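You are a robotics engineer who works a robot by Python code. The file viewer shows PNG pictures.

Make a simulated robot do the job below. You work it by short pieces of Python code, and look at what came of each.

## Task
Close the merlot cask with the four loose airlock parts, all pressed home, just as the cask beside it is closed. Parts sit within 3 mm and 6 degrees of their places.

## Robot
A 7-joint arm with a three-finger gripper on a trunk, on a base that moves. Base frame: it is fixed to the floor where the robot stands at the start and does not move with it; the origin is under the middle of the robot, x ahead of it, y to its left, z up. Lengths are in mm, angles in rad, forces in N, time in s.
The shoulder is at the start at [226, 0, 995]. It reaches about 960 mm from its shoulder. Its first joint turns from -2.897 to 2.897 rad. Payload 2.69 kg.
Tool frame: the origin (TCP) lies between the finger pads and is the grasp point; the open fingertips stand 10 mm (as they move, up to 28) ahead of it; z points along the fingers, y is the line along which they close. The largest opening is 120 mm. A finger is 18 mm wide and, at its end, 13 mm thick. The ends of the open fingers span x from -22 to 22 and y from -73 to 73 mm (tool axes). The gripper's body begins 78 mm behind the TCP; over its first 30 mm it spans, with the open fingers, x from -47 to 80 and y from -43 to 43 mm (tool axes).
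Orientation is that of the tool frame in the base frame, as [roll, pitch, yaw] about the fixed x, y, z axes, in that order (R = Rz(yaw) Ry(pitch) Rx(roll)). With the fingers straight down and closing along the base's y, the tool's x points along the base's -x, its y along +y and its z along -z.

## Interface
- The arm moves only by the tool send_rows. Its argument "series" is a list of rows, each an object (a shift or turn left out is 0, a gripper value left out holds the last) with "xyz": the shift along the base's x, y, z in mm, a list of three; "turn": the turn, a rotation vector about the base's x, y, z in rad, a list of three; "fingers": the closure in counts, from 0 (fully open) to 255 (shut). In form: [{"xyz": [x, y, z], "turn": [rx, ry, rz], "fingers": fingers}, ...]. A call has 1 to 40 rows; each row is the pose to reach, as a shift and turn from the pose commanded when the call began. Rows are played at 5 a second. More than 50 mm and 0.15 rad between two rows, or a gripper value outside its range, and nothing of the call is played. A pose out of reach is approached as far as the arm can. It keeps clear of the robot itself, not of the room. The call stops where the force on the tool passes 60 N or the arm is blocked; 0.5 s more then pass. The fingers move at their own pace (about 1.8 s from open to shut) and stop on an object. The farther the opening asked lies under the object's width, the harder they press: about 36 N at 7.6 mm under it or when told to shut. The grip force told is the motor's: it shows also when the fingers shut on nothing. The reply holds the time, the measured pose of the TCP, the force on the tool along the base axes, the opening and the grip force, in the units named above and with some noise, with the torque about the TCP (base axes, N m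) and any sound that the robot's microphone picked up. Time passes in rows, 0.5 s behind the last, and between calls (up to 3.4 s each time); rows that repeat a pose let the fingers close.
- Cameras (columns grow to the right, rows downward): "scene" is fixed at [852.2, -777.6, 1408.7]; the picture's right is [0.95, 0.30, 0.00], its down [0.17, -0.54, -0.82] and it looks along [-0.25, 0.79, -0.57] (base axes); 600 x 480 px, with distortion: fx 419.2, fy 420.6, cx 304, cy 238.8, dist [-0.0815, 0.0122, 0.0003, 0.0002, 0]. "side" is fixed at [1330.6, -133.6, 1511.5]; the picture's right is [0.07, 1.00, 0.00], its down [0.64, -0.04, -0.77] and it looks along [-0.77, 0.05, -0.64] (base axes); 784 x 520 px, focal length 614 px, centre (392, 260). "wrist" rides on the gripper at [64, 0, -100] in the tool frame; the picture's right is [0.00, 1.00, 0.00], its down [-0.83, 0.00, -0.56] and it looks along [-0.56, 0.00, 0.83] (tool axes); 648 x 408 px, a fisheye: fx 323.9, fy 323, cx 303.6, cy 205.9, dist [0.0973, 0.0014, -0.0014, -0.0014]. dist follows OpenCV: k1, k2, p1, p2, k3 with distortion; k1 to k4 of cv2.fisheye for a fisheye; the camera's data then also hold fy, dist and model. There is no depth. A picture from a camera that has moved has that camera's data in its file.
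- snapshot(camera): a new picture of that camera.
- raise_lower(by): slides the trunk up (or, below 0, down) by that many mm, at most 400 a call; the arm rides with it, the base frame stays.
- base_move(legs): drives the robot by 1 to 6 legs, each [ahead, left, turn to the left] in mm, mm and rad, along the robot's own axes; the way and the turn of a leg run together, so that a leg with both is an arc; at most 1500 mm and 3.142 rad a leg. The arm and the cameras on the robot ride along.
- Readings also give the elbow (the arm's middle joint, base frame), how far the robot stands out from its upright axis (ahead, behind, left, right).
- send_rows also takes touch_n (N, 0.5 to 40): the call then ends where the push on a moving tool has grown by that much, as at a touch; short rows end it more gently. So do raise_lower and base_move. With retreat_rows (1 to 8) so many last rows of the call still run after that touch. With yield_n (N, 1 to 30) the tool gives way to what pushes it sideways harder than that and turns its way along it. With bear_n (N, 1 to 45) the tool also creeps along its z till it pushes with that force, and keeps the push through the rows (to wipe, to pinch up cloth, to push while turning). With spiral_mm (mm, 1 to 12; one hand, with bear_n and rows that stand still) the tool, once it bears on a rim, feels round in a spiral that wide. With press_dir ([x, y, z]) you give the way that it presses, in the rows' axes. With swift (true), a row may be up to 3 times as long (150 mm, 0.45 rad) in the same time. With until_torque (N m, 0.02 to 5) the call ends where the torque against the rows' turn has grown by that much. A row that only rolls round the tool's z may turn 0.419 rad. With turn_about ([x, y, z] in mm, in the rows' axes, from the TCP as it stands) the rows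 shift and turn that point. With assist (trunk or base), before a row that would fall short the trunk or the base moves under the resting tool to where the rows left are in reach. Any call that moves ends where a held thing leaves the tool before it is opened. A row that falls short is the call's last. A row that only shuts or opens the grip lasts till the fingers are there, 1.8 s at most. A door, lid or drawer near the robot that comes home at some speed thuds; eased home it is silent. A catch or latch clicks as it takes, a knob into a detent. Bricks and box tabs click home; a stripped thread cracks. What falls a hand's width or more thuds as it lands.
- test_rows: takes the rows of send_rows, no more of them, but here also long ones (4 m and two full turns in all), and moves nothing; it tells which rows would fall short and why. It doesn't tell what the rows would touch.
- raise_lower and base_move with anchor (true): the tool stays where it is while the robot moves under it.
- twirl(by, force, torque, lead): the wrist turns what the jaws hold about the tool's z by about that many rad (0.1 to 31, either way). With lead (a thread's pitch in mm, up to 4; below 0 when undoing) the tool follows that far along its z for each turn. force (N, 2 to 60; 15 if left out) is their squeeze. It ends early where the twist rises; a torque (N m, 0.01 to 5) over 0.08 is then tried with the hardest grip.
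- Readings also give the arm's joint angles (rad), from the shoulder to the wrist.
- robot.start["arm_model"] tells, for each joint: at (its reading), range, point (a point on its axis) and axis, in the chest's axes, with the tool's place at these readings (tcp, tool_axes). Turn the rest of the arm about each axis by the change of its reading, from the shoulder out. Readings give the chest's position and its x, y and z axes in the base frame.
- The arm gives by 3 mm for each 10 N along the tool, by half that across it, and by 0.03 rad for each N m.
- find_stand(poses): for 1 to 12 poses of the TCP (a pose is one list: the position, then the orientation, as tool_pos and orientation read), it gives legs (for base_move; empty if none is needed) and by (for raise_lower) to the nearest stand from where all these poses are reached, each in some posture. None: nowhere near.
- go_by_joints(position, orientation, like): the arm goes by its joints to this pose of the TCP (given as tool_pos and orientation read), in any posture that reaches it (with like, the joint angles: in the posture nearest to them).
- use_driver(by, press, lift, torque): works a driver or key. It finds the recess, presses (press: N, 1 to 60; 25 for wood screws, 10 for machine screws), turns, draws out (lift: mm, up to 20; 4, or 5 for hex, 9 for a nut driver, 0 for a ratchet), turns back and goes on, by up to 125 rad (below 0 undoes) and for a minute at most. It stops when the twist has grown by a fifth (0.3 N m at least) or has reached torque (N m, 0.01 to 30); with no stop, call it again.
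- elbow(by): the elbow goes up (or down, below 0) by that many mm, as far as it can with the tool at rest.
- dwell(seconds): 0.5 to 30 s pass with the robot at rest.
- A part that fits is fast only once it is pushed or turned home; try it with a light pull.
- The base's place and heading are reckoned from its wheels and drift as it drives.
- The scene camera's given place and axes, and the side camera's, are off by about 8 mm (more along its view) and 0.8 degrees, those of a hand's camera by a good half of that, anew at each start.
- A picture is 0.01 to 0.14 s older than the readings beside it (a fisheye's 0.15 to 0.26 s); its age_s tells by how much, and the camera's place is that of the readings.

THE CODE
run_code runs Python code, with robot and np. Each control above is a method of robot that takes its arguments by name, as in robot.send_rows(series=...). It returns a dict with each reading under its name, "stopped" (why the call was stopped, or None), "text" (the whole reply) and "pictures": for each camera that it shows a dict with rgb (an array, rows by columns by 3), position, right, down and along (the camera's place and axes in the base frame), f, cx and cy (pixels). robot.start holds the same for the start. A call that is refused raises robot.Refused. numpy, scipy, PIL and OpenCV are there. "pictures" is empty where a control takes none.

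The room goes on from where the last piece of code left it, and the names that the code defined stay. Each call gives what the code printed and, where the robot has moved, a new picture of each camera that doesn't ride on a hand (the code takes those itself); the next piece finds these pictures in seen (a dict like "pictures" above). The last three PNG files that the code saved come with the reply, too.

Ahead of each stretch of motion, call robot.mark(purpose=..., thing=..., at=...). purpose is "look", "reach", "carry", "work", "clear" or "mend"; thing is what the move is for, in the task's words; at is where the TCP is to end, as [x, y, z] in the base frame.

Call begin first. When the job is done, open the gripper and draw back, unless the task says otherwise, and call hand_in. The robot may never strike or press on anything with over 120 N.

Request:
begin()

```text
The code runs in /workdir/runs/start0.
time: 0.0
tool_pos: [414.6, -254.0, 1000.0]
orientation: [-3.141, -0.001, 3.14]
contact_force: [0.4, 0.0, 0.6]
ft_torque: [-0.01, 0.0, 0.01]
grip_width: 119.9
gripper_force: 0.0
joint angles: [-0.349, 2.012, 1.038, 2.176, 0.904, 1.705, 1.145]
elbow: [534.9, 78.1, 1164.1]
trunk travel left (down, up): [-572.0, 41.0]
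robot x, y, heading: [1.8, -1.0, 0.001]
stands out: [612.0, 306.0, 306.0, 335.0]
chest position: [125.7, 0.8, 995.7]
chest axes: [[1.0, 0.0, 0.0], [0.0, 1.0, 0.0], [0.0, 0.0, 1.0]]
at 0 s; pictures: scene, side
```

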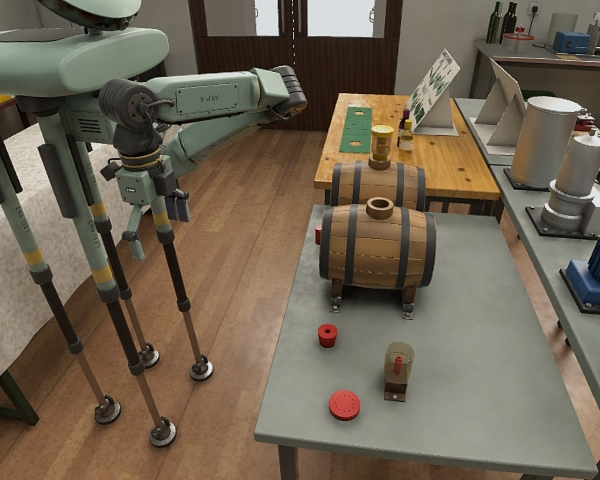

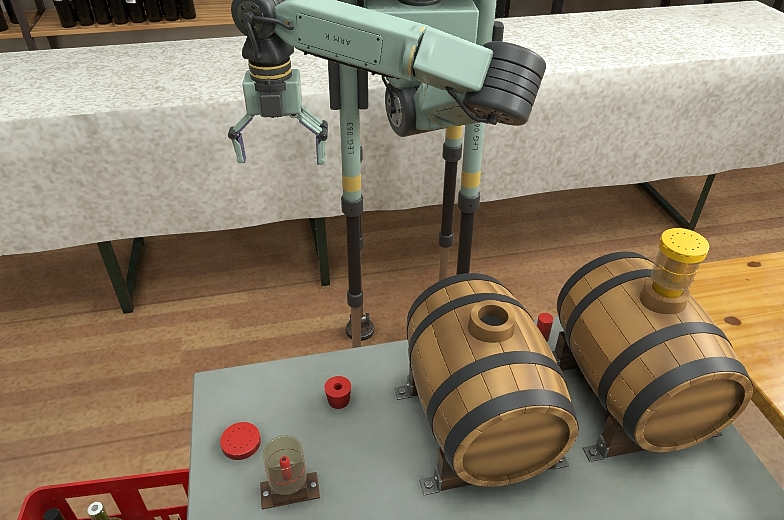

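```python
import cv2, pickle
from PIL import Image
print(robot.start.keys())
print(robot.start['arm_model'])
for k,p in robot.start['pictures'].items():
    print(k,{a:b for a,b in p.items() if a!='rgb'})
def crop(p,x0,y0,x1,y1,s,name):
    im=p['rgb'][y0:y1,x0:x1]
    im=cv2.resize(im,None,fx=s,fy=s,interpolation=cv2.INTER_CUBIC)
    Image.fromarray(im).save(name)
P=robot.start['pictures']
crop(P['side'],200,350,380,520,6,'a.png')
crop(P['side'],440,210,740,380,4,'b.png')
crop(P['scene'],290,110,450,440,4,'c.png')
```

```text
dict_keys(['stopped', 'text', 'time', 'tool_pos', 'orientation', 'contact_force', 'ft_torque', 'grip_width', 'gripper_force', 'joint angles', 'elbow', 'trunk travel left (down, up)', 'robot x, y, heading', 'stands out', 'chest position', 'chest axes', 'pictures', 'arm_model'])
{'at': [-0.34837, 2.01306, 1.03795, 2.17625, 0.90356, 1.70519, 1.14476], 'range': [[-2.86234, 2.86234], [-1.15192, 2.16421], [-2.56563, 2.56563], [0.03491, 2.56563], [-2.86234, 2.86234], [-2.00713, 2.00713], [-3.00197, 3.00197]], 'point': [[100.0, 0.0, 100.0], [100.0, 0.0, 0.0], [191.7, 33.3, 46.2], [409.0, 79.9, 170.3], [388.2, -32.9, 207.3], [287.9, -253.8, 240.1], [287.9, -253.8, 170.1]], 'axis': [[0.0, 0.0, -1.0], [0.3414, -0.9399, 0.0], [0.8495, 0.3085, 0.428], [0.52, -0.3516, -0.7785], [-0.4096, -0.9024, 0.1339], [0.9106, -0.4134, -0.0001], [-0.0001, 0.0001, -1.0]], 'slides': [False, False, False, False, False, False, False], 'tcp': [287.9, -253.7, 4.7], 'tool_axes': [[-1.0, 0.0001, 0.0001], [0.0001, 1.0, 0.0001], [-0.0001, 0.0001, -1.0]]}
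scene {'position': array([ 852.2, -777.6, 1408.7]), 'right': array([0.9528, 0.3037, 0.    ]), 'down': array([ 0.1717, -0.5386, -0.8249]), 'along': array([-0.2505,  0.7859, -0.5653]), 'f': 419.2, 'cx': 304.0, 'cy': 238.8, 'fy': 420.6, 'dist': array([-0.0815,  0.0122,  0.0003,  0.0002,  0.    ]), 'model': 'radial', 'age_s': 0.08}
wrist {'position': array([ 350. , -254.4, 1097.7]), 'right': array([-5.2e-03,  1.0e+00,  1.0e-04]), 'down': array([0.8313, 0.0043, 0.5559]), 'along': array([ 0.5559,  0.0031, -0.8313]), 'f': 323.9, 'cx': 303.6, 'cy': 205.9, 'fy': 323.0, 'dist': array([ 0.0973,  0.0014, -0.0014, -0.0014]), 'model': 'fisheye', 'age_s': 0.234}
side {'position': array([1330.6, -133.6, 1511.5]), 'right': array([0.0673, 0.9977, 0.    ]), 'down': array([ 0.6364, -0.0429, -0.7702]), 'along': array([-0.7684,  0.0518, -0.6378]), 'f': 613.9, 'cx': 392.0, 'cy': 260.0, 'age_s': 0.083}
at 0 s; pictures: a.png, b.png, c.png
```

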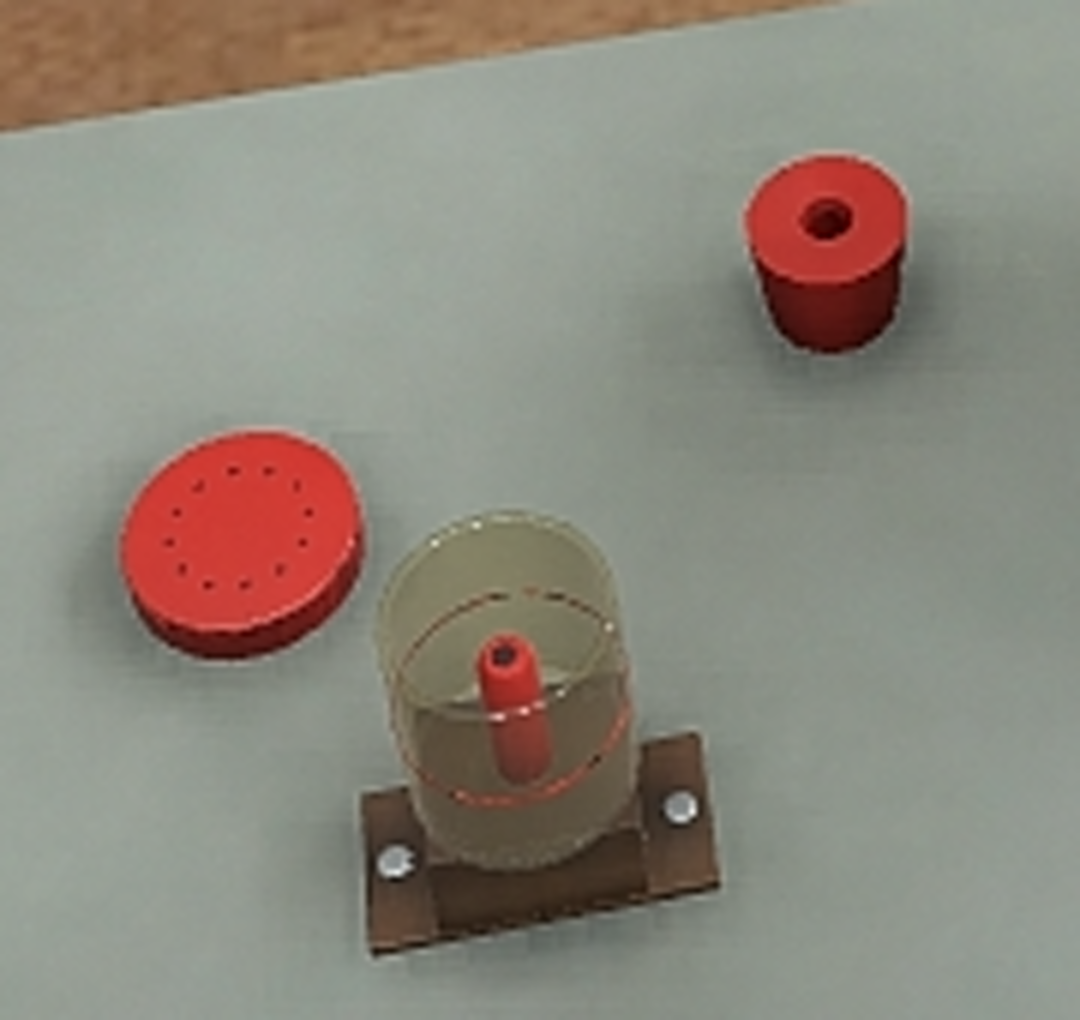

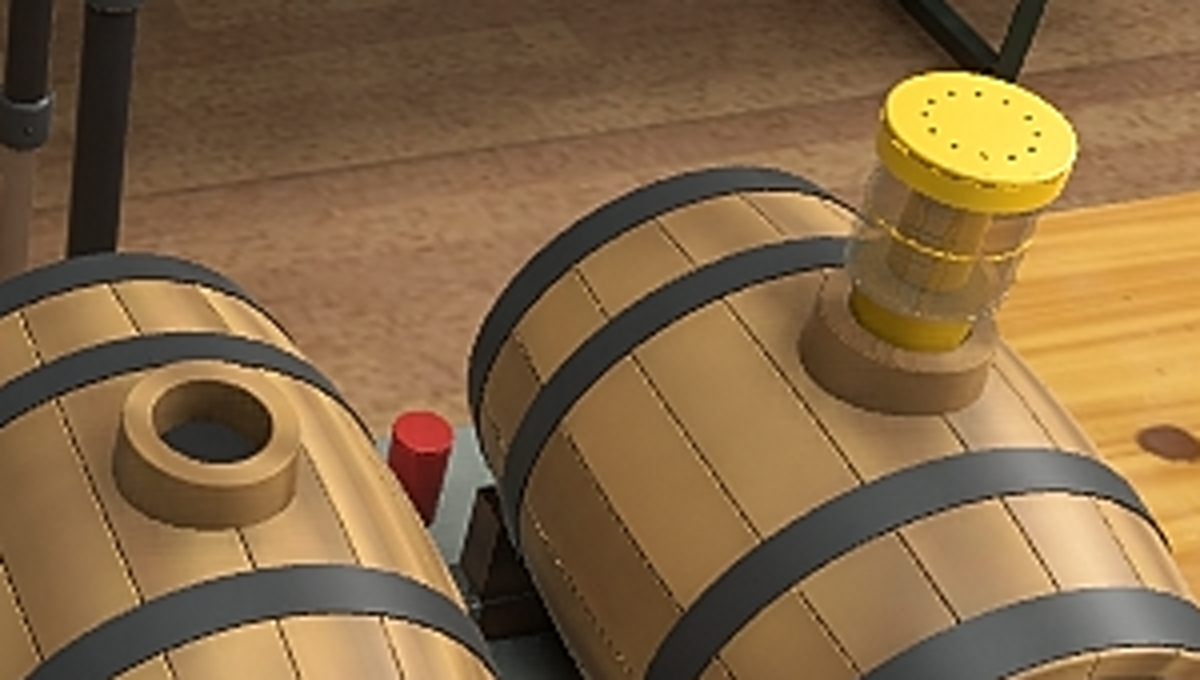

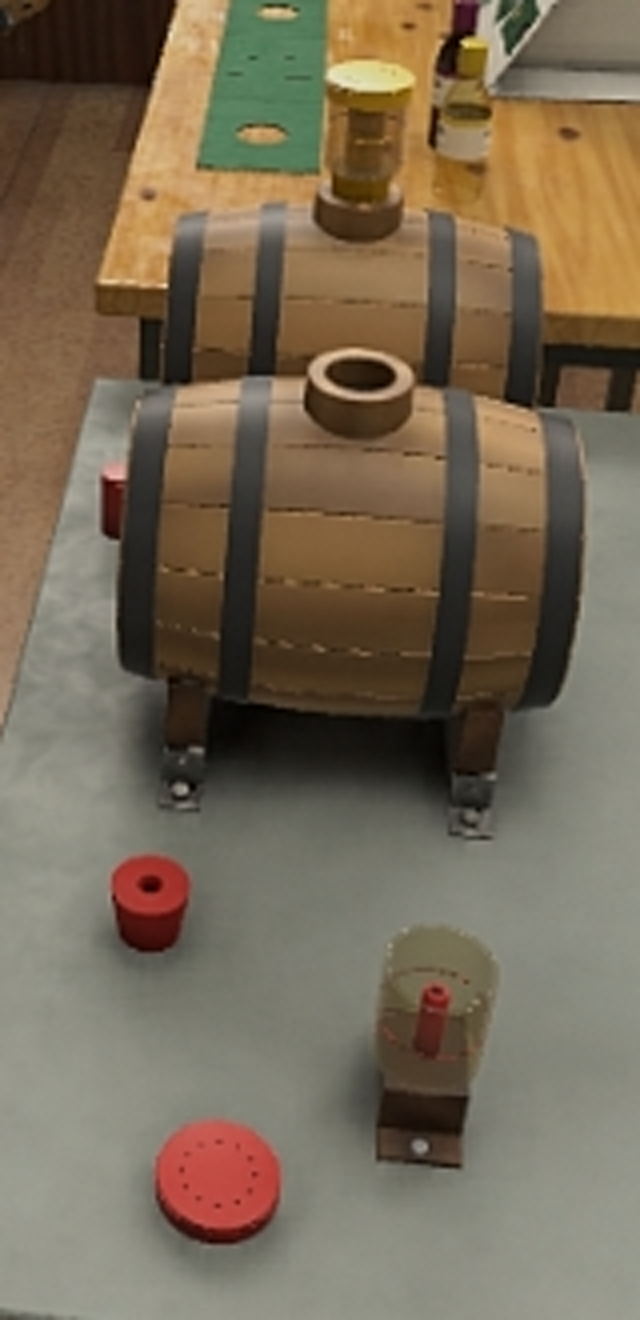

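```python
def ray(p,u,v):
    fy=p.get('fy',p['f'])
    K=np.array([[p['f'],0,p['cx']],[0,fy,p['cy']],[0,0,1.]])
    pt=np.array([[[u,v]]],float)
    if p.get('model')=='fisheye':
        n=cv2.fisheye.undistortPoints(pt,K,np.array(p['dist'],float))[0,0]
    elif p.get('model')=='radial':
        n=cv2.undistortPoints(pt,K,np.array(p['dist'],float))[0,0]
    else:
        n=np.array([(u-p['cx'])/p['f'],(v-p['cy'])/fy])
    d=n[0]*np.array(p['right'])+n[1]*np.array(p['down'])+np.array(p['along'])
    return np.array(p['position'],float),d/np.linalg.norm(d)
def proj(p,X):
    X=np.atleast_2d(np.array(X,float))
    d=X-np.array(p['position'])
    c=np.stack([d@np.array(p['right']),d@np.array(p['down']),d@np.array(p['along'])],1)
    fy=p.get('fy',p['f'])
    if p.get('model')=='fisheye':
        r=np.hypot(c[:,0],c[:,1]); th=np.arctan2(r,c[:,2]); k=p['dist']
        td=th*(1+k[0]*th**2+k[1]*th**4+k[2]*th**6+k[3]*th**8)
        x=c[:,0]/np.maximum(r,1e-9)*td; y=c[:,1]/np.maximum(r,1e-9)*td
    else:
        x=c[:,0]/c[:,2]; y=c[:,1]/c[:,2]
        if p.get('model')=='radial':
            k1,k2,p1,p2,k3=p['dist']; r2=x*x+y*y; f=1+k1*r2+k2*r2**2+k3*r2**3
            x,y=x*f+2*p1*x*y+p2*(r2+2*x*x), y*f+p1*(r2+2*y*y)+2*p2*x*y
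    return np.stack([p['cx']+p['f']*x,p['cy']+fy*y],1)
def tri(obs):
    A=np.zeros((3,3));b=np.zeros(3);R=[]
    for p,u,v in obs:
        o,d=ray(p,u,v);M=np.eye(3)-np.outer(d,d);A+=M;b+=M@o;R.append((o,M))
    X=np.linalg.solve(A,b)
    return X.round(1),[round(float(np.linalg.norm(M@(X-o))),1) for o,M in R]
def onz(p,u,v,z):
    o,d=ray(p,u,v);return (o+d*(z-o[2])/d[2])
S=P['side'];C=P['scene']
def cs(x,y,x0,y0,s): return (x0+(x+.5)/s-.5,y0+(y+.5)/s-.5)
pts={
'bung top':(cs(826,218,200,350,6),cs(150,884,290,110,4)),
'lid top':(cs(240,528,200,350,6),cs(218,1172,290,110,4)),
'tube top':(cs(503,655,200,350,6),cs(436,990,290,110,4)),
'body rim':(cs(498,614,200,350,6),cs(441,970,290,110,4)),
'screw':(cs(395,860,200,350,6),cs(420,1146,290,110,4)),
'hole':(cs(212,420,440,210,4),cs(360,373,290,110,4)),
'yellow lid':(cs(981,125,440,210,4),cs(371,76,290,110,4)),
'bell':(cs(422,432,440,210,4),cs(120,470,290,110,4)),
'tablecorner':((194.5,374),(255,432)),
}
for k,(a,b) in pts.items(): print(k,tri([(S,*a),(C,*b)]))
Image.fromarray(cv2.resize(P['wrist']['rgb'],None,fx=2,fy=2,interpolation=cv2.INTER_CUBIC)).save('a.png')
crop(P['side'],640,215,730,325,9,'b.png')
crop(P['scene'],355,115,410,180,14,'c.png')
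```

```text
bung top (array([ 713. , -176.6,  751.5]), [2.3, 2.3])
lid top (array([ 785. , -321.4,  732.7]), [1.7, 1.7])
tube top (array([ 866.1, -243.9,  798.1]), [2.6, 2.6])
body rim (array([ 866. , -243.7,  812.5]), [2.0, 2.0])
screw (array([ 872.2, -276.2,  726.9]), [2.1, 2.1])
hole (array([769.4,  36.4, 951.2]), [4.0, 4.0])
yellow lid (array([ 729. ,  286.8, 1029.2]), [4.8, 4.8])
bell (array([595.1, 182. , 763.2]), [4.9, 4.9])
tablecorner (array([ 646.1, -415.6,  716.6]), [0.4, 0.4])
at 0 s; pictures: a.png, b.png, c.png
```

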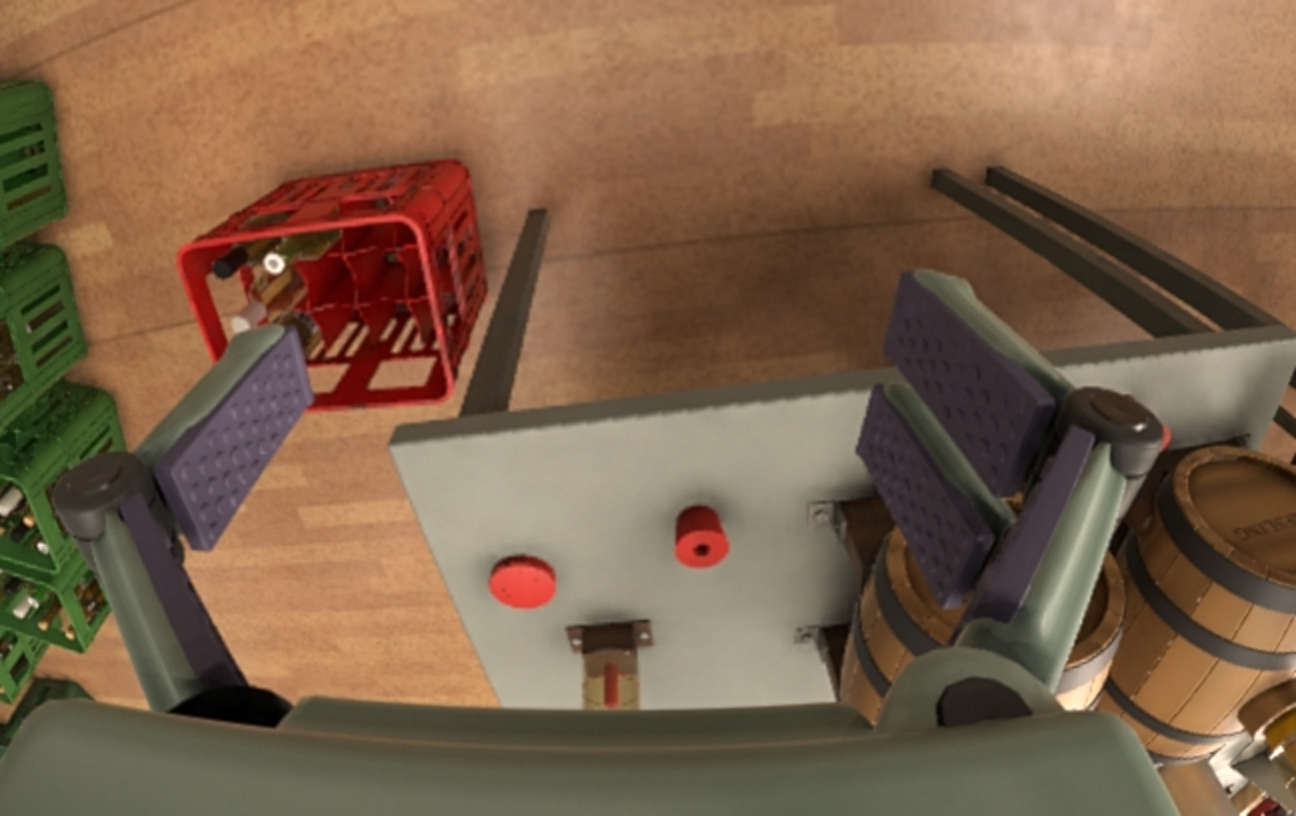

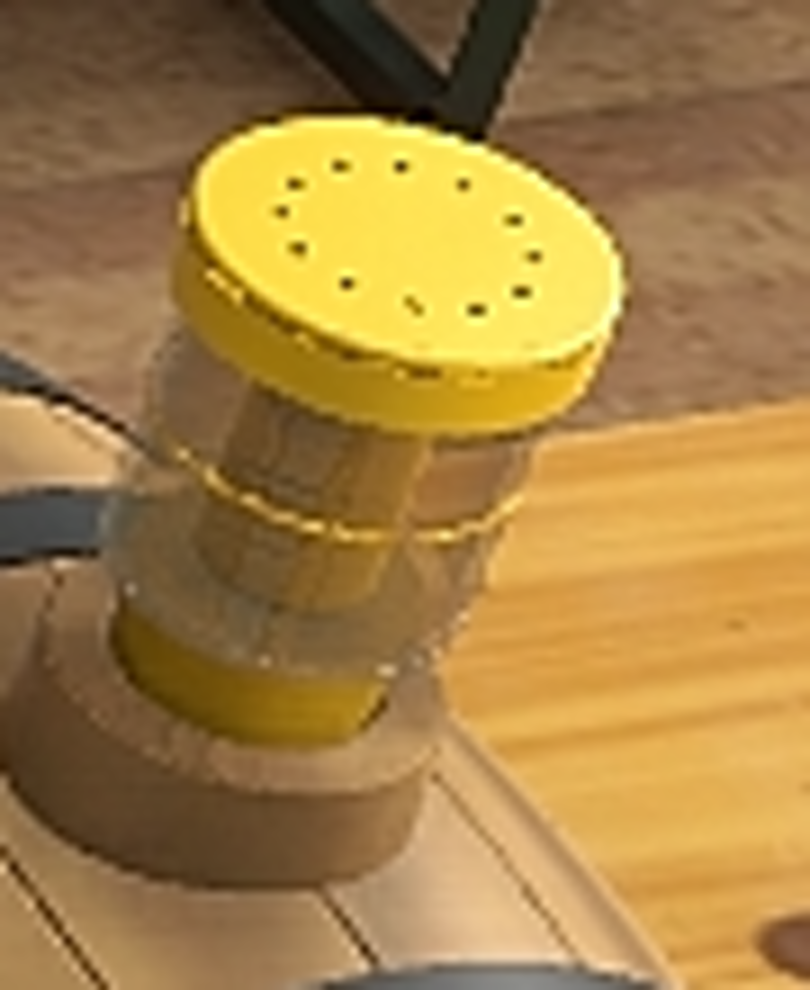

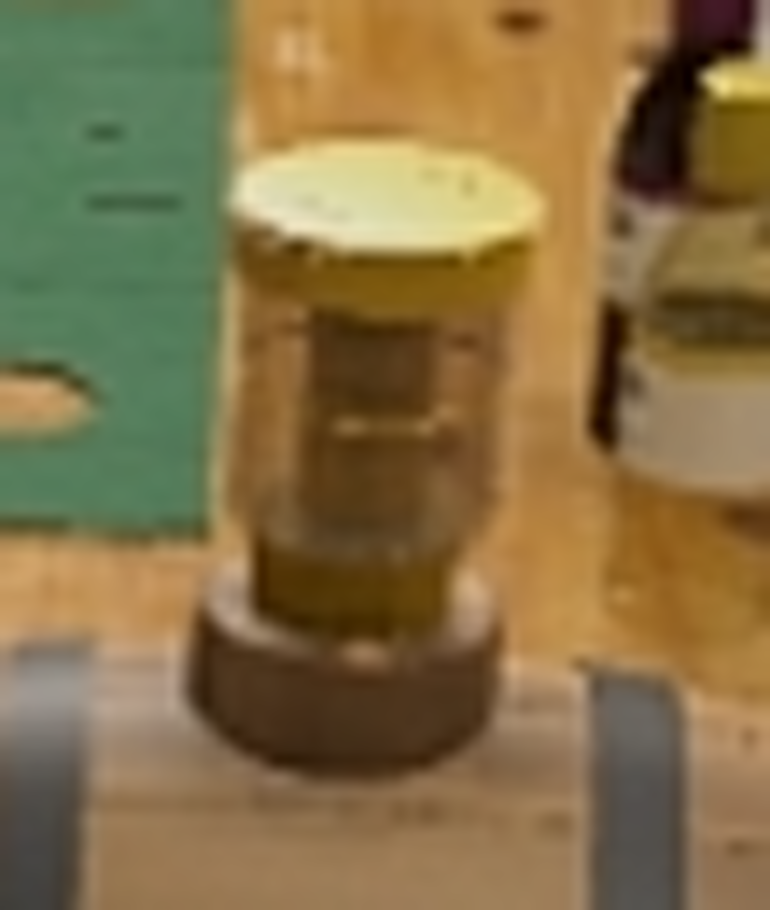

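```python
from scipy.spatial.transform import Rotation as Rot
def snap(cam,n=1):
    rs=[robot.snapshot(camera=cam) for _ in range(n)]
    p=dict(rs[-1]['pictures'][cam])
    p['rgb']=np.mean([r['pictures'][cam]['rgb'].astype(float) for r in rs],0).round().astype(np.uint8)
    return p,rs[-1]
W0,r=snap('wrist',4)
print(r.keys()); print(r['text'])
S0,_=snap('side',4);C0,_=snap('scene',4)
def Rof(o): return Rot.from_euler('xyz',o).as_matrix()
T0=np.array(robot.start['tool_pos']);R0=Rof(robot.start['orientation'])
def draw(p,x0,y0,x1,y1,s,name,polys=(),pts=()):
    im=cv2.resize(p['rgb'][y0:y1,x0:x1],None,fx=s,fy=s,interpolation=cv2.INTER_CUBIC).copy()
    for poly in polys:
        uv=proj(p,poly); q=((uv-[x0,y0]+.5)*s-.5)
        cv2.polylines(im,[np.round(q*16).astype(np.int32)],False,(0,255,255),1,cv2.LINE_AA,4)
    for X in pts:
        uv=proj(p,X)[0]; q=((uv-[x0,y0]+.5)*s-.5)
        cv2.drawMarker(im,tuple(int(a) for a in np.round(q)),(0,255,0),cv2.MARKER_CROSS,9,1)
    if name: Image.fromarray(im).save(name)
    return im
def pad(y,xa,xb,z0,z1): return np.array([[xa,y,z0],[xa,y,z1],[xb,y,z1],[xb,y,z0],[xa,y,z0]],float)
pads=[pad(-60,-9,9,-25,10),pad(60,4,22,-25,10),pad(60,-22,-4,-25,10)]
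pw=[q@R0.T+T0 for q in pads]
draw(W0,20,140,180,300,6,'a.png',pw)
draw(W0,410,120,590,320,5,'b.png',pw)
draw(S0,215,70,345,180,8,'c.png',pw)
```

```text
dict_keys(['stopped', 'text', 'taken', 'pictures'])
taken
at 0 s; pictures: a.png, b.png, c.png
```

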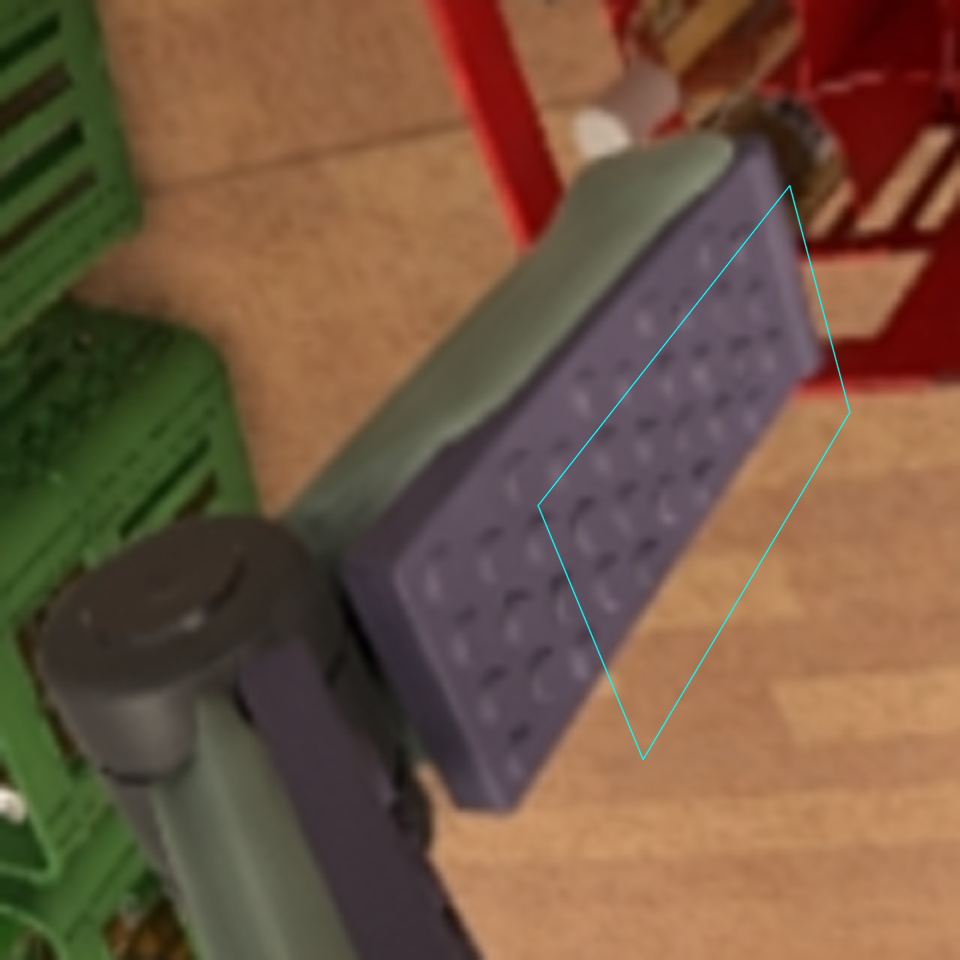

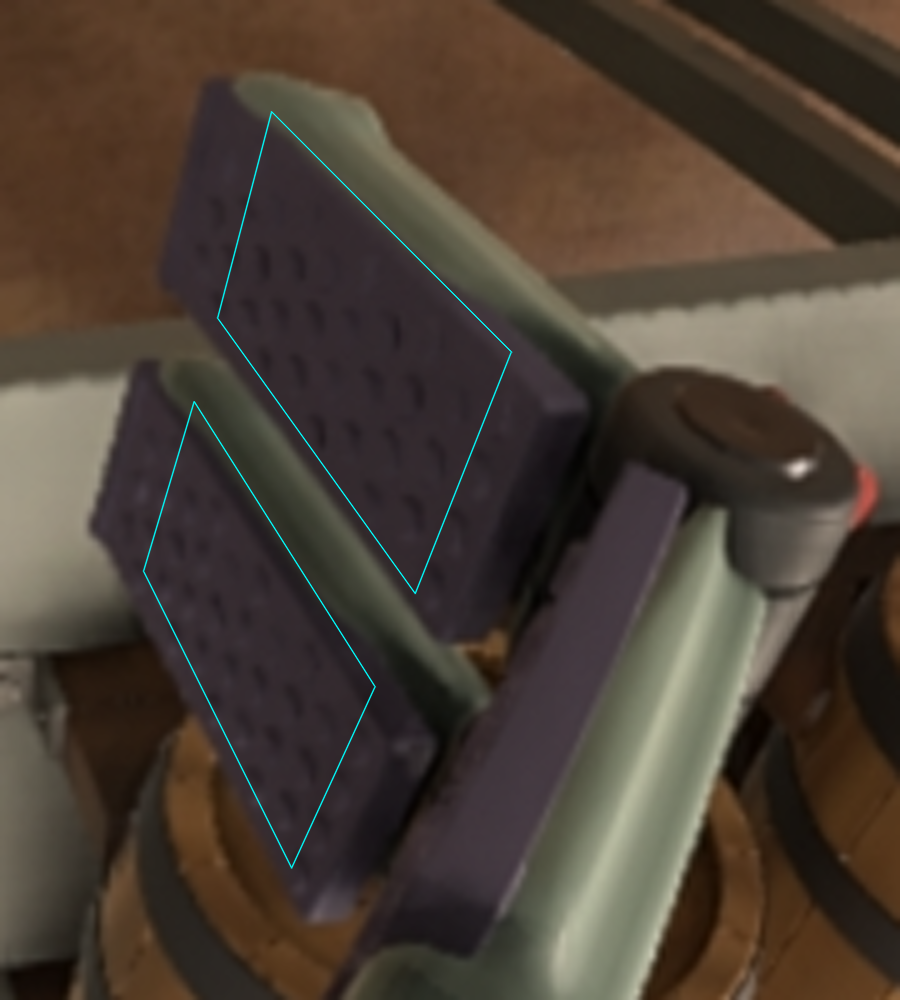

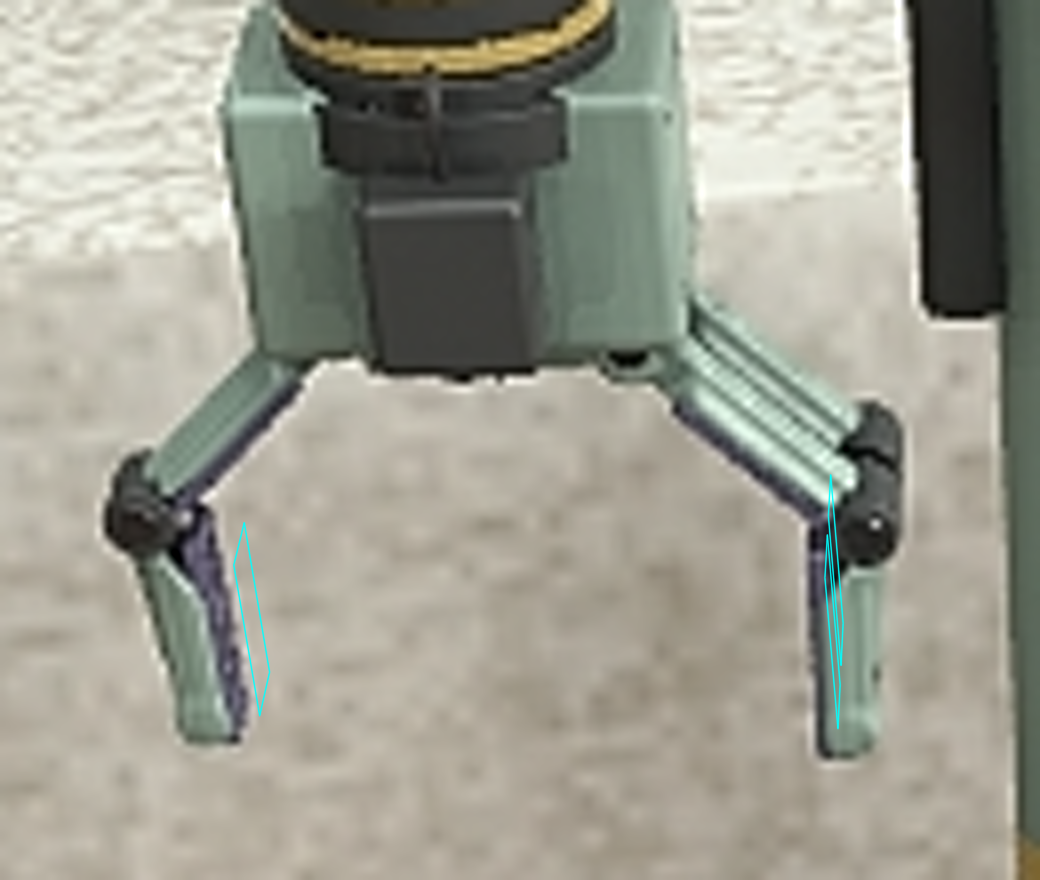

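```python
crop(W0,185,200,445,360,5,'a.png')
crop(S0,380,260,660,510,4,'b.png')
crop(C0,300,190,450,330,8,'c.png')
```

```text
at 0 s; pictures: a.png, b.png, c.png
```

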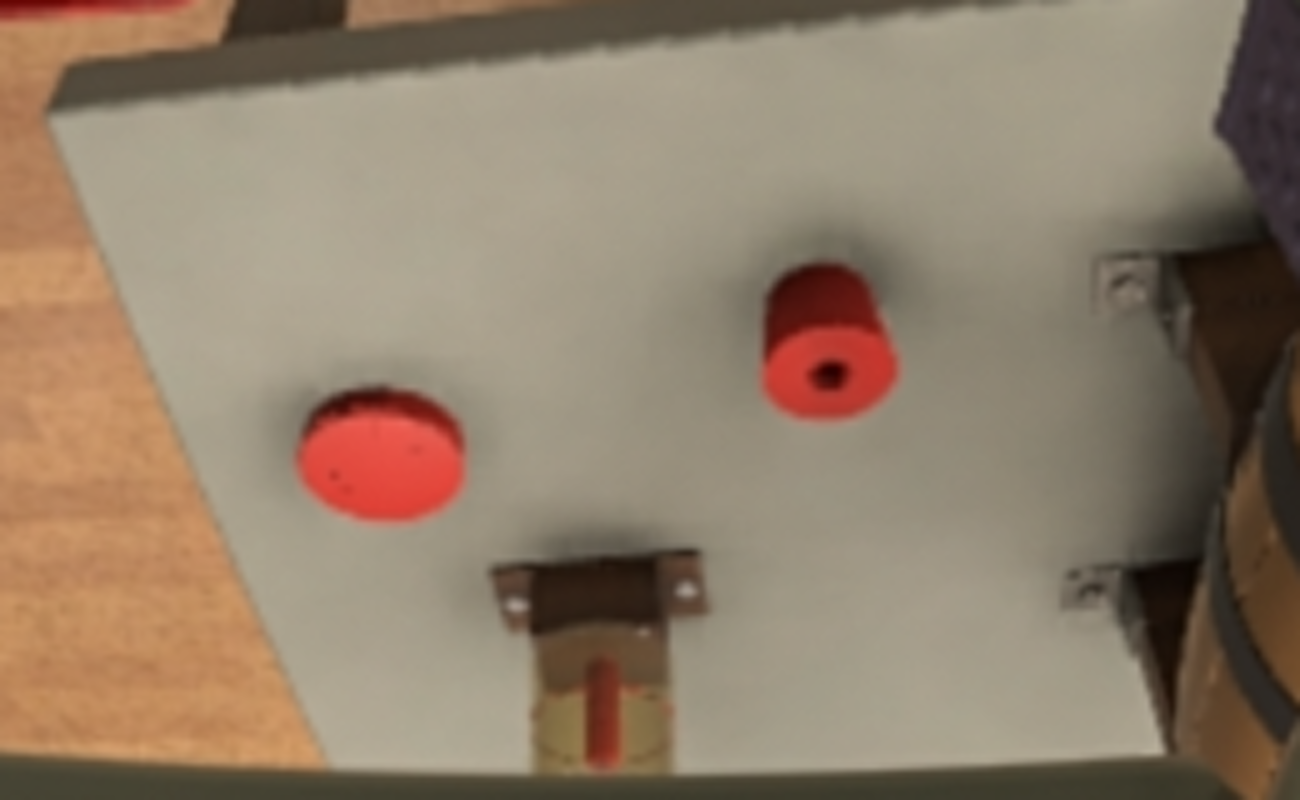

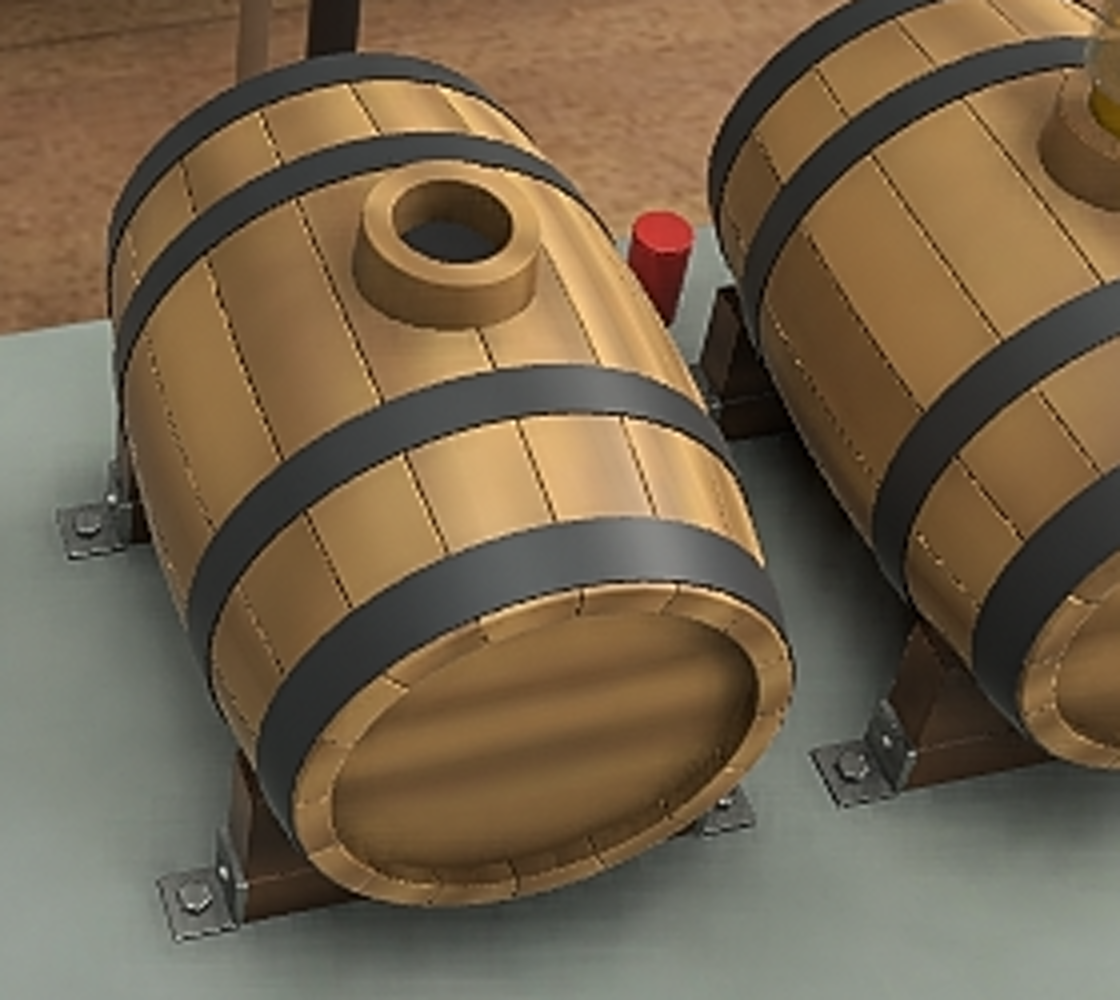

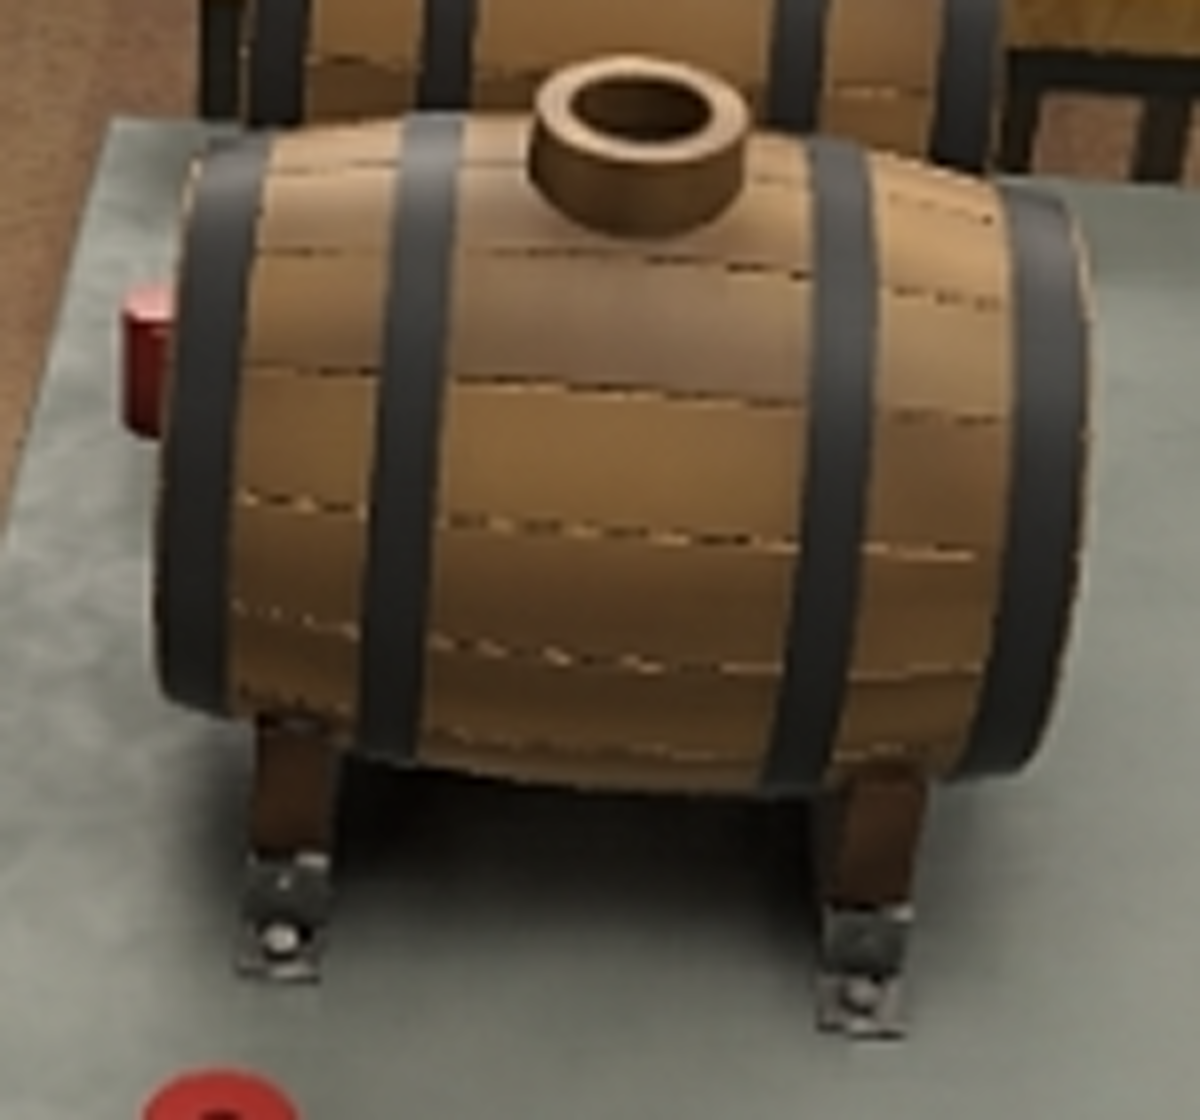

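```python
from scipy.optimize import least_squares
corr={'wrist':np.zeros(6),'side':np.zeros(6),'scene':np.zeros(6)}
def kind(p): return {'fisheye':'wrist','radial':'scene'}.get(p.get('model'),'side')
def fix(p,c=None):
    c=corr[kind(p)] if c is None else c
    Rc=np.stack([p['right'],p['down'],p['along']],1)
    U,_,Vt=np.linalg.svd(Rc);Rc=U@Vt
    q=dict(p);q['position']=np.array(p['position'])+Rc@c[:3]
    Rn=Rc@Rot.from_rotvec(c[3:]).as_matrix()
    q['right'],q['down'],q['along']=Rn.T
    return q
OBS=[] # (name, picture, uv, sigma)
def ob(n,p,uv,s=0.5): OBS.append((n,p,np.array(uv,float),s))
for k in ['bung top','lid top','tube top','screw']:
    ob(k,S0,pts[k][0]);ob(k,C0,pts[k][1])
ob('body rim',S0,pts['body rim'][0],.7);ob('body rim',C0,pts['body rim'][1],.8)
ob('hole',S0,cs(452,220,380,260,4));ob('hole',C0,cs(641,107,300,190,8))
ob('yellow lid',S0,cs(408,238,640,215,9));ob('yellow lid',C0,cs(388,197,355,115,14))
ob('bell',S0,cs(662,232,380,260,4));ob('bell',C0,cs(163,303,300,190,8),1.0)
ob('screw2',S0,cs(680,806,200,350,6))
ob('boltF',S0,cs(88,521,380,260,4));ob('boltF',C0,cs(282,938,300,190,8))
ob('boltB',S0,cs(195,895,380,260,4));ob('boltB',C0,cs(859,992,300,190,8))
wz=lambda x,y:cs(x,y,185,200,5)
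ob('bung top',W0,wz(830,373));ob('lid top',W0,wz(382,465));ob('screw',W0,wz(516,605));ob('screw2',W0,wz(687,590))
ob('boltF',W0,wz(1127,287));ob('boltB',W0,wz(1091,588));ob('tube top',W0,wz(603,760),1.0)
ob('corner',W0,wz(48,114),.8);ob('corner',S0,(194.5,374),1.2);ob('corner',C0,(255,432),1.2)
# points fixed to the tool: (tool xyz, use pad length?, picture, T, R, uv, sigma)
a_=lambda x,y:cs(x,y,20,140,6); b_=lambda x,y:cs(x,y,410,120,5); c_=lambda x,y:cs(x,y,215,70,8)
TOBS=[((9,-60,10),0,W0,T0,R0,a_(768,142),1.5),((-9,-60,10),0,W0,T0,R0,a_(822,362),1.5),((9,-60,10),1,W0,T0,R0,a_(395,570),1.5),((-9,-60,10),1,W0,T0,R0,a_(512,805),1.5),
((22,60,10),0,W0,T0,R0,b_(207,80),1.5),((4,60,10),0,W0,T0,R0,b_(160,275),1.5),((22,60,10),1,W0,T0,R0,b_(547,410),1.5),((4,60,10),1,W0,T0,R0,b_(450,640),1.5),
((-4,60,10),0,W0,T0,R0,b_(135,362),1.5),((-22,60,10),0,W0,T0,R0,b_(90,525),1.5),((-4,60,10),1,W0,T0,R0,b_(400,745),1.5),((-22,60,10),1,W0,T0,R0,b_(312,917),1.5),
((-9,-60,10),0,S0,T0,R0,c_(240,742),.7),((-22,60,10),0,S0,T0,R0,c_(818,757),.7)]
X={}
def bundle(extra=None,verbose=True):
    names=sorted({o[0] for o in OBS})
    for n in names:
        if n not in X: X[n]=tri([(fix(p),*uv) for m,p,uv,s in OBS if m==n])[0]
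    cams=['wrist','side','scene']
    x0=np.concatenate([corr[c] for c in cams]+[[40.]]+[X[n] for n in names])
    def f(x,det=False):
        cc={c:x[6*i:6*i+6] for i,c in enumerate(cams)};L=x[18]
        Y={n:x[19+3*i:22+3*i] for i,n in enumerate(names)}
        cache={}
        def fx(p):
            if id(p) not in cache: cache[id(p)]=fix(p,cc[kind(p)])
            return cache[id(p)]
        res=[];lab=[]
        for n,p,uv,s in OBS: res.append((proj(fx(p),Y[n])[0]-uv)/s);lab.append((n,kind(p)))
        for t,u,p,T,R,uv,s in TOBS:
            res.append((proj(fx(p),T+R@(np.array(t)-[0,0,L*u]))[0]-uv)/s);lab.append((t,kind(p)))
        if det: return list(zip(lab,[r.round(1) for r in res]))
        for c in cams:
            k=.55 if c=='wrist' else 1
            res.append(cc[c]/(k*np.array([5,5,8,.009,.009,.009])))
        res.append((Y['body rim']-Y['tube top'])[:2]/1.)
        res.append([(Y['boltF'][2]-Y['boltB'][2])/.3,(Y['screw'][2]-Y['screw2'][2])/.3])
        res.append(((Y['screw']+Y['screw2'])/2-Y['tube top'])[:2]/1.)
        if extra: res.append(extra(Y))
        return np.concatenate(res)
    s=least_squares(f,x0,x_scale='jac',loss='soft_l1',f_scale=2)
    for i,c in enumerate(cams): corr[c]=s.x[6*i:6*i+6]
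    sd=np.sqrt(np.diag(np.linalg.inv(s.jac.T@s.jac)))
    for i,n in enumerate(names):
        X[n]=s.x[19+3*i:22+3*i]
        if verbose: print(n,X[n].round(1),sd[19+3*i:22+3*i].round(1))
    if verbose:
        for c in cams: print(c,corr[c][:3].round(1),np.degrees(corr[c][3:]).round(2))
        print('L',s.x[18],'cost',s.cost,[(l,r) for l,r in f(s.x,True) if np.abs(r).max()>1.5])
bundle()
def rowto(pos,R,base=None):
    T,Rb=base
    return {'xyz':[float(a) for a in np.array(pos)-T],'turn':[float(a) for a in Rot.from_matrix(R@Rb.T).as_rotvec()]}
RD=np.diag([-1.,1,-1])
def ori(yaw=0,tilt=0): # tilt>0: fingers point forward
    return Rot.from_euler('z',yaw).as_matrix()@Rot.from_euler('y',-tilt).as_matrix()@RD
way=[((713,-177,830),ori()),((713,-177,755),ori()),((713,-177,1010),ori()),((769,36,1010),ori()),((769,36,970),ori()),((866,-244,900),ori()),((866,-244,800),ori()),((866,-244,1060),ori()),((769,36,1080),ori()),((560,170,1000),ori(0,.5)),((590,182,765),ori(0,.5)),((590,182,1050),ori(0,.5)),((769,36,1080),ori(0,.5)),((785,-321,750),ori())]
print(robot.test_rows(series=[rowto(p,R,(T0,R0)) for p,R in way])['text'])
```

```text
bell [597.3 183.5 767.8] [4.  3.4 4.3]
body rim [ 862.4 -240.8  812.1] [2.7 2.1 2.4]
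boltB [867.6 -47.4 725.4] [2.8 2.5 2.3]
boltF [702.8 -71.5 725.5] [2.1 2.  2.3]
bung top [ 710.6 -173.1  753.9] [2.  1.8 2. ]
corner [ 640.5 -411.4  717.3] [2.1 2.1 2.6]
hole [770.2  38.3 953.3] [2.8 2.3 2.4]
lid top [ 780.  -317.7  731.8] [2.3 2.  2.2]
screw [ 867.6 -273.2  725.7] [2.7 2.2 2.3]
screw2 [ 858.3 -208.3  725.7] [2.7 2.2 2.3]
tube top [ 862.5 -240.9  797.3] [2.6 2.1 2.1]
yellow lid [ 733.2  286.  1032.6] [3.6 3.9 3.1]
wrist [ 1.6  3.8 -2.4] [-0.03  0.68 -0.01]
side [ 1.3 -0.1  1.2] [ 0.32  0.15 -0.09]
scene [-0.9 -2.7  4. ] [-0.04  0.22  0.83]
L 46.87276134776392 cost 25.66192104079743 [(((-9, -60, 10), 'wrist'), array([1.5, 3.2])), (((22, 60, 10), 'wrist'), array([ 1.1, -1.6])), (((22, 60, 10), 'wrist'), array([-0. , -1.8])), (((4, 60, 10), 'wrist'), array([-1.7,  1.4])), (((-22, 60, 10), 'wrist'), array([-1.8,  2.1]))]
would fall short: row 8 (row 8: the arm is stretched; short by 64.0 mm and 0.0 rad; another posture of the arm reaches the last pose; with assist the robot looks for a place from which the rows are in reach)
at 0 s; pictures: scene, side
```

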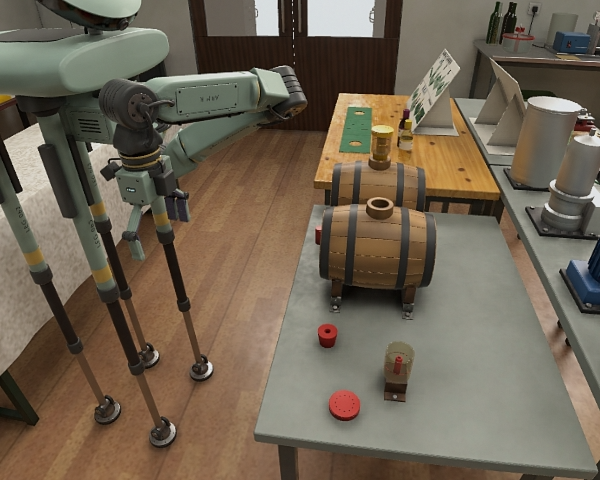

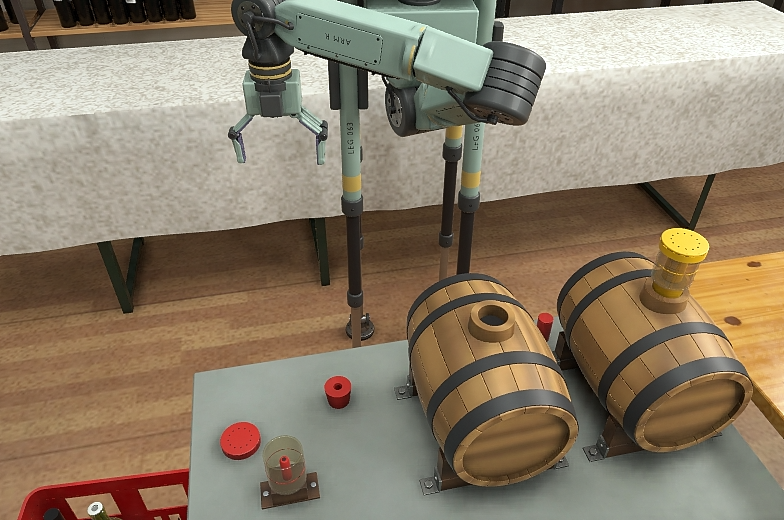

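```python
def circ(c,r,z=None,n=60):
    t=np.linspace(0,2*np.pi,n+1);z=c[2] if z is None else z
    return np.stack([c[0]+r*np.cos(t),c[1]+r*np.sin(t),z+0*t],1)
y=X['yellow lid'];h=X['hole']
ref=[circ(y,29),circ(y,29,y[2]-13),circ(y,26,y[2]-65),circ(y,19.5,h[2]),circ(y,29,h[2])]
i1=draw(fix(S0),640,215,730,325,9,None,ref);i2=draw(fix(C0),355,115,410,180,15,None,ref)
Image.fromarray(np.hstack([i1[:975],i2])).save('a.png')
b=X['bung top'];l=X['lid top'];t=X['body rim']
ps=[circ(b,21),circ(b,17,719),circ(b,6),circ(l,29),circ(l,29,719),circ(t,26),circ(t,26,750)]
draw(fix(S0),200,350,380,520,6,'b.png',ps)
be=X['bell']
draw(fix(S0),460,290,570,355,10,'c.png',[circ(h,19.5),circ(h,29),circ(be,13),circ(be,13,719)])
```

```text
at 0 s; pictures: a.png, b.png, c.png
```

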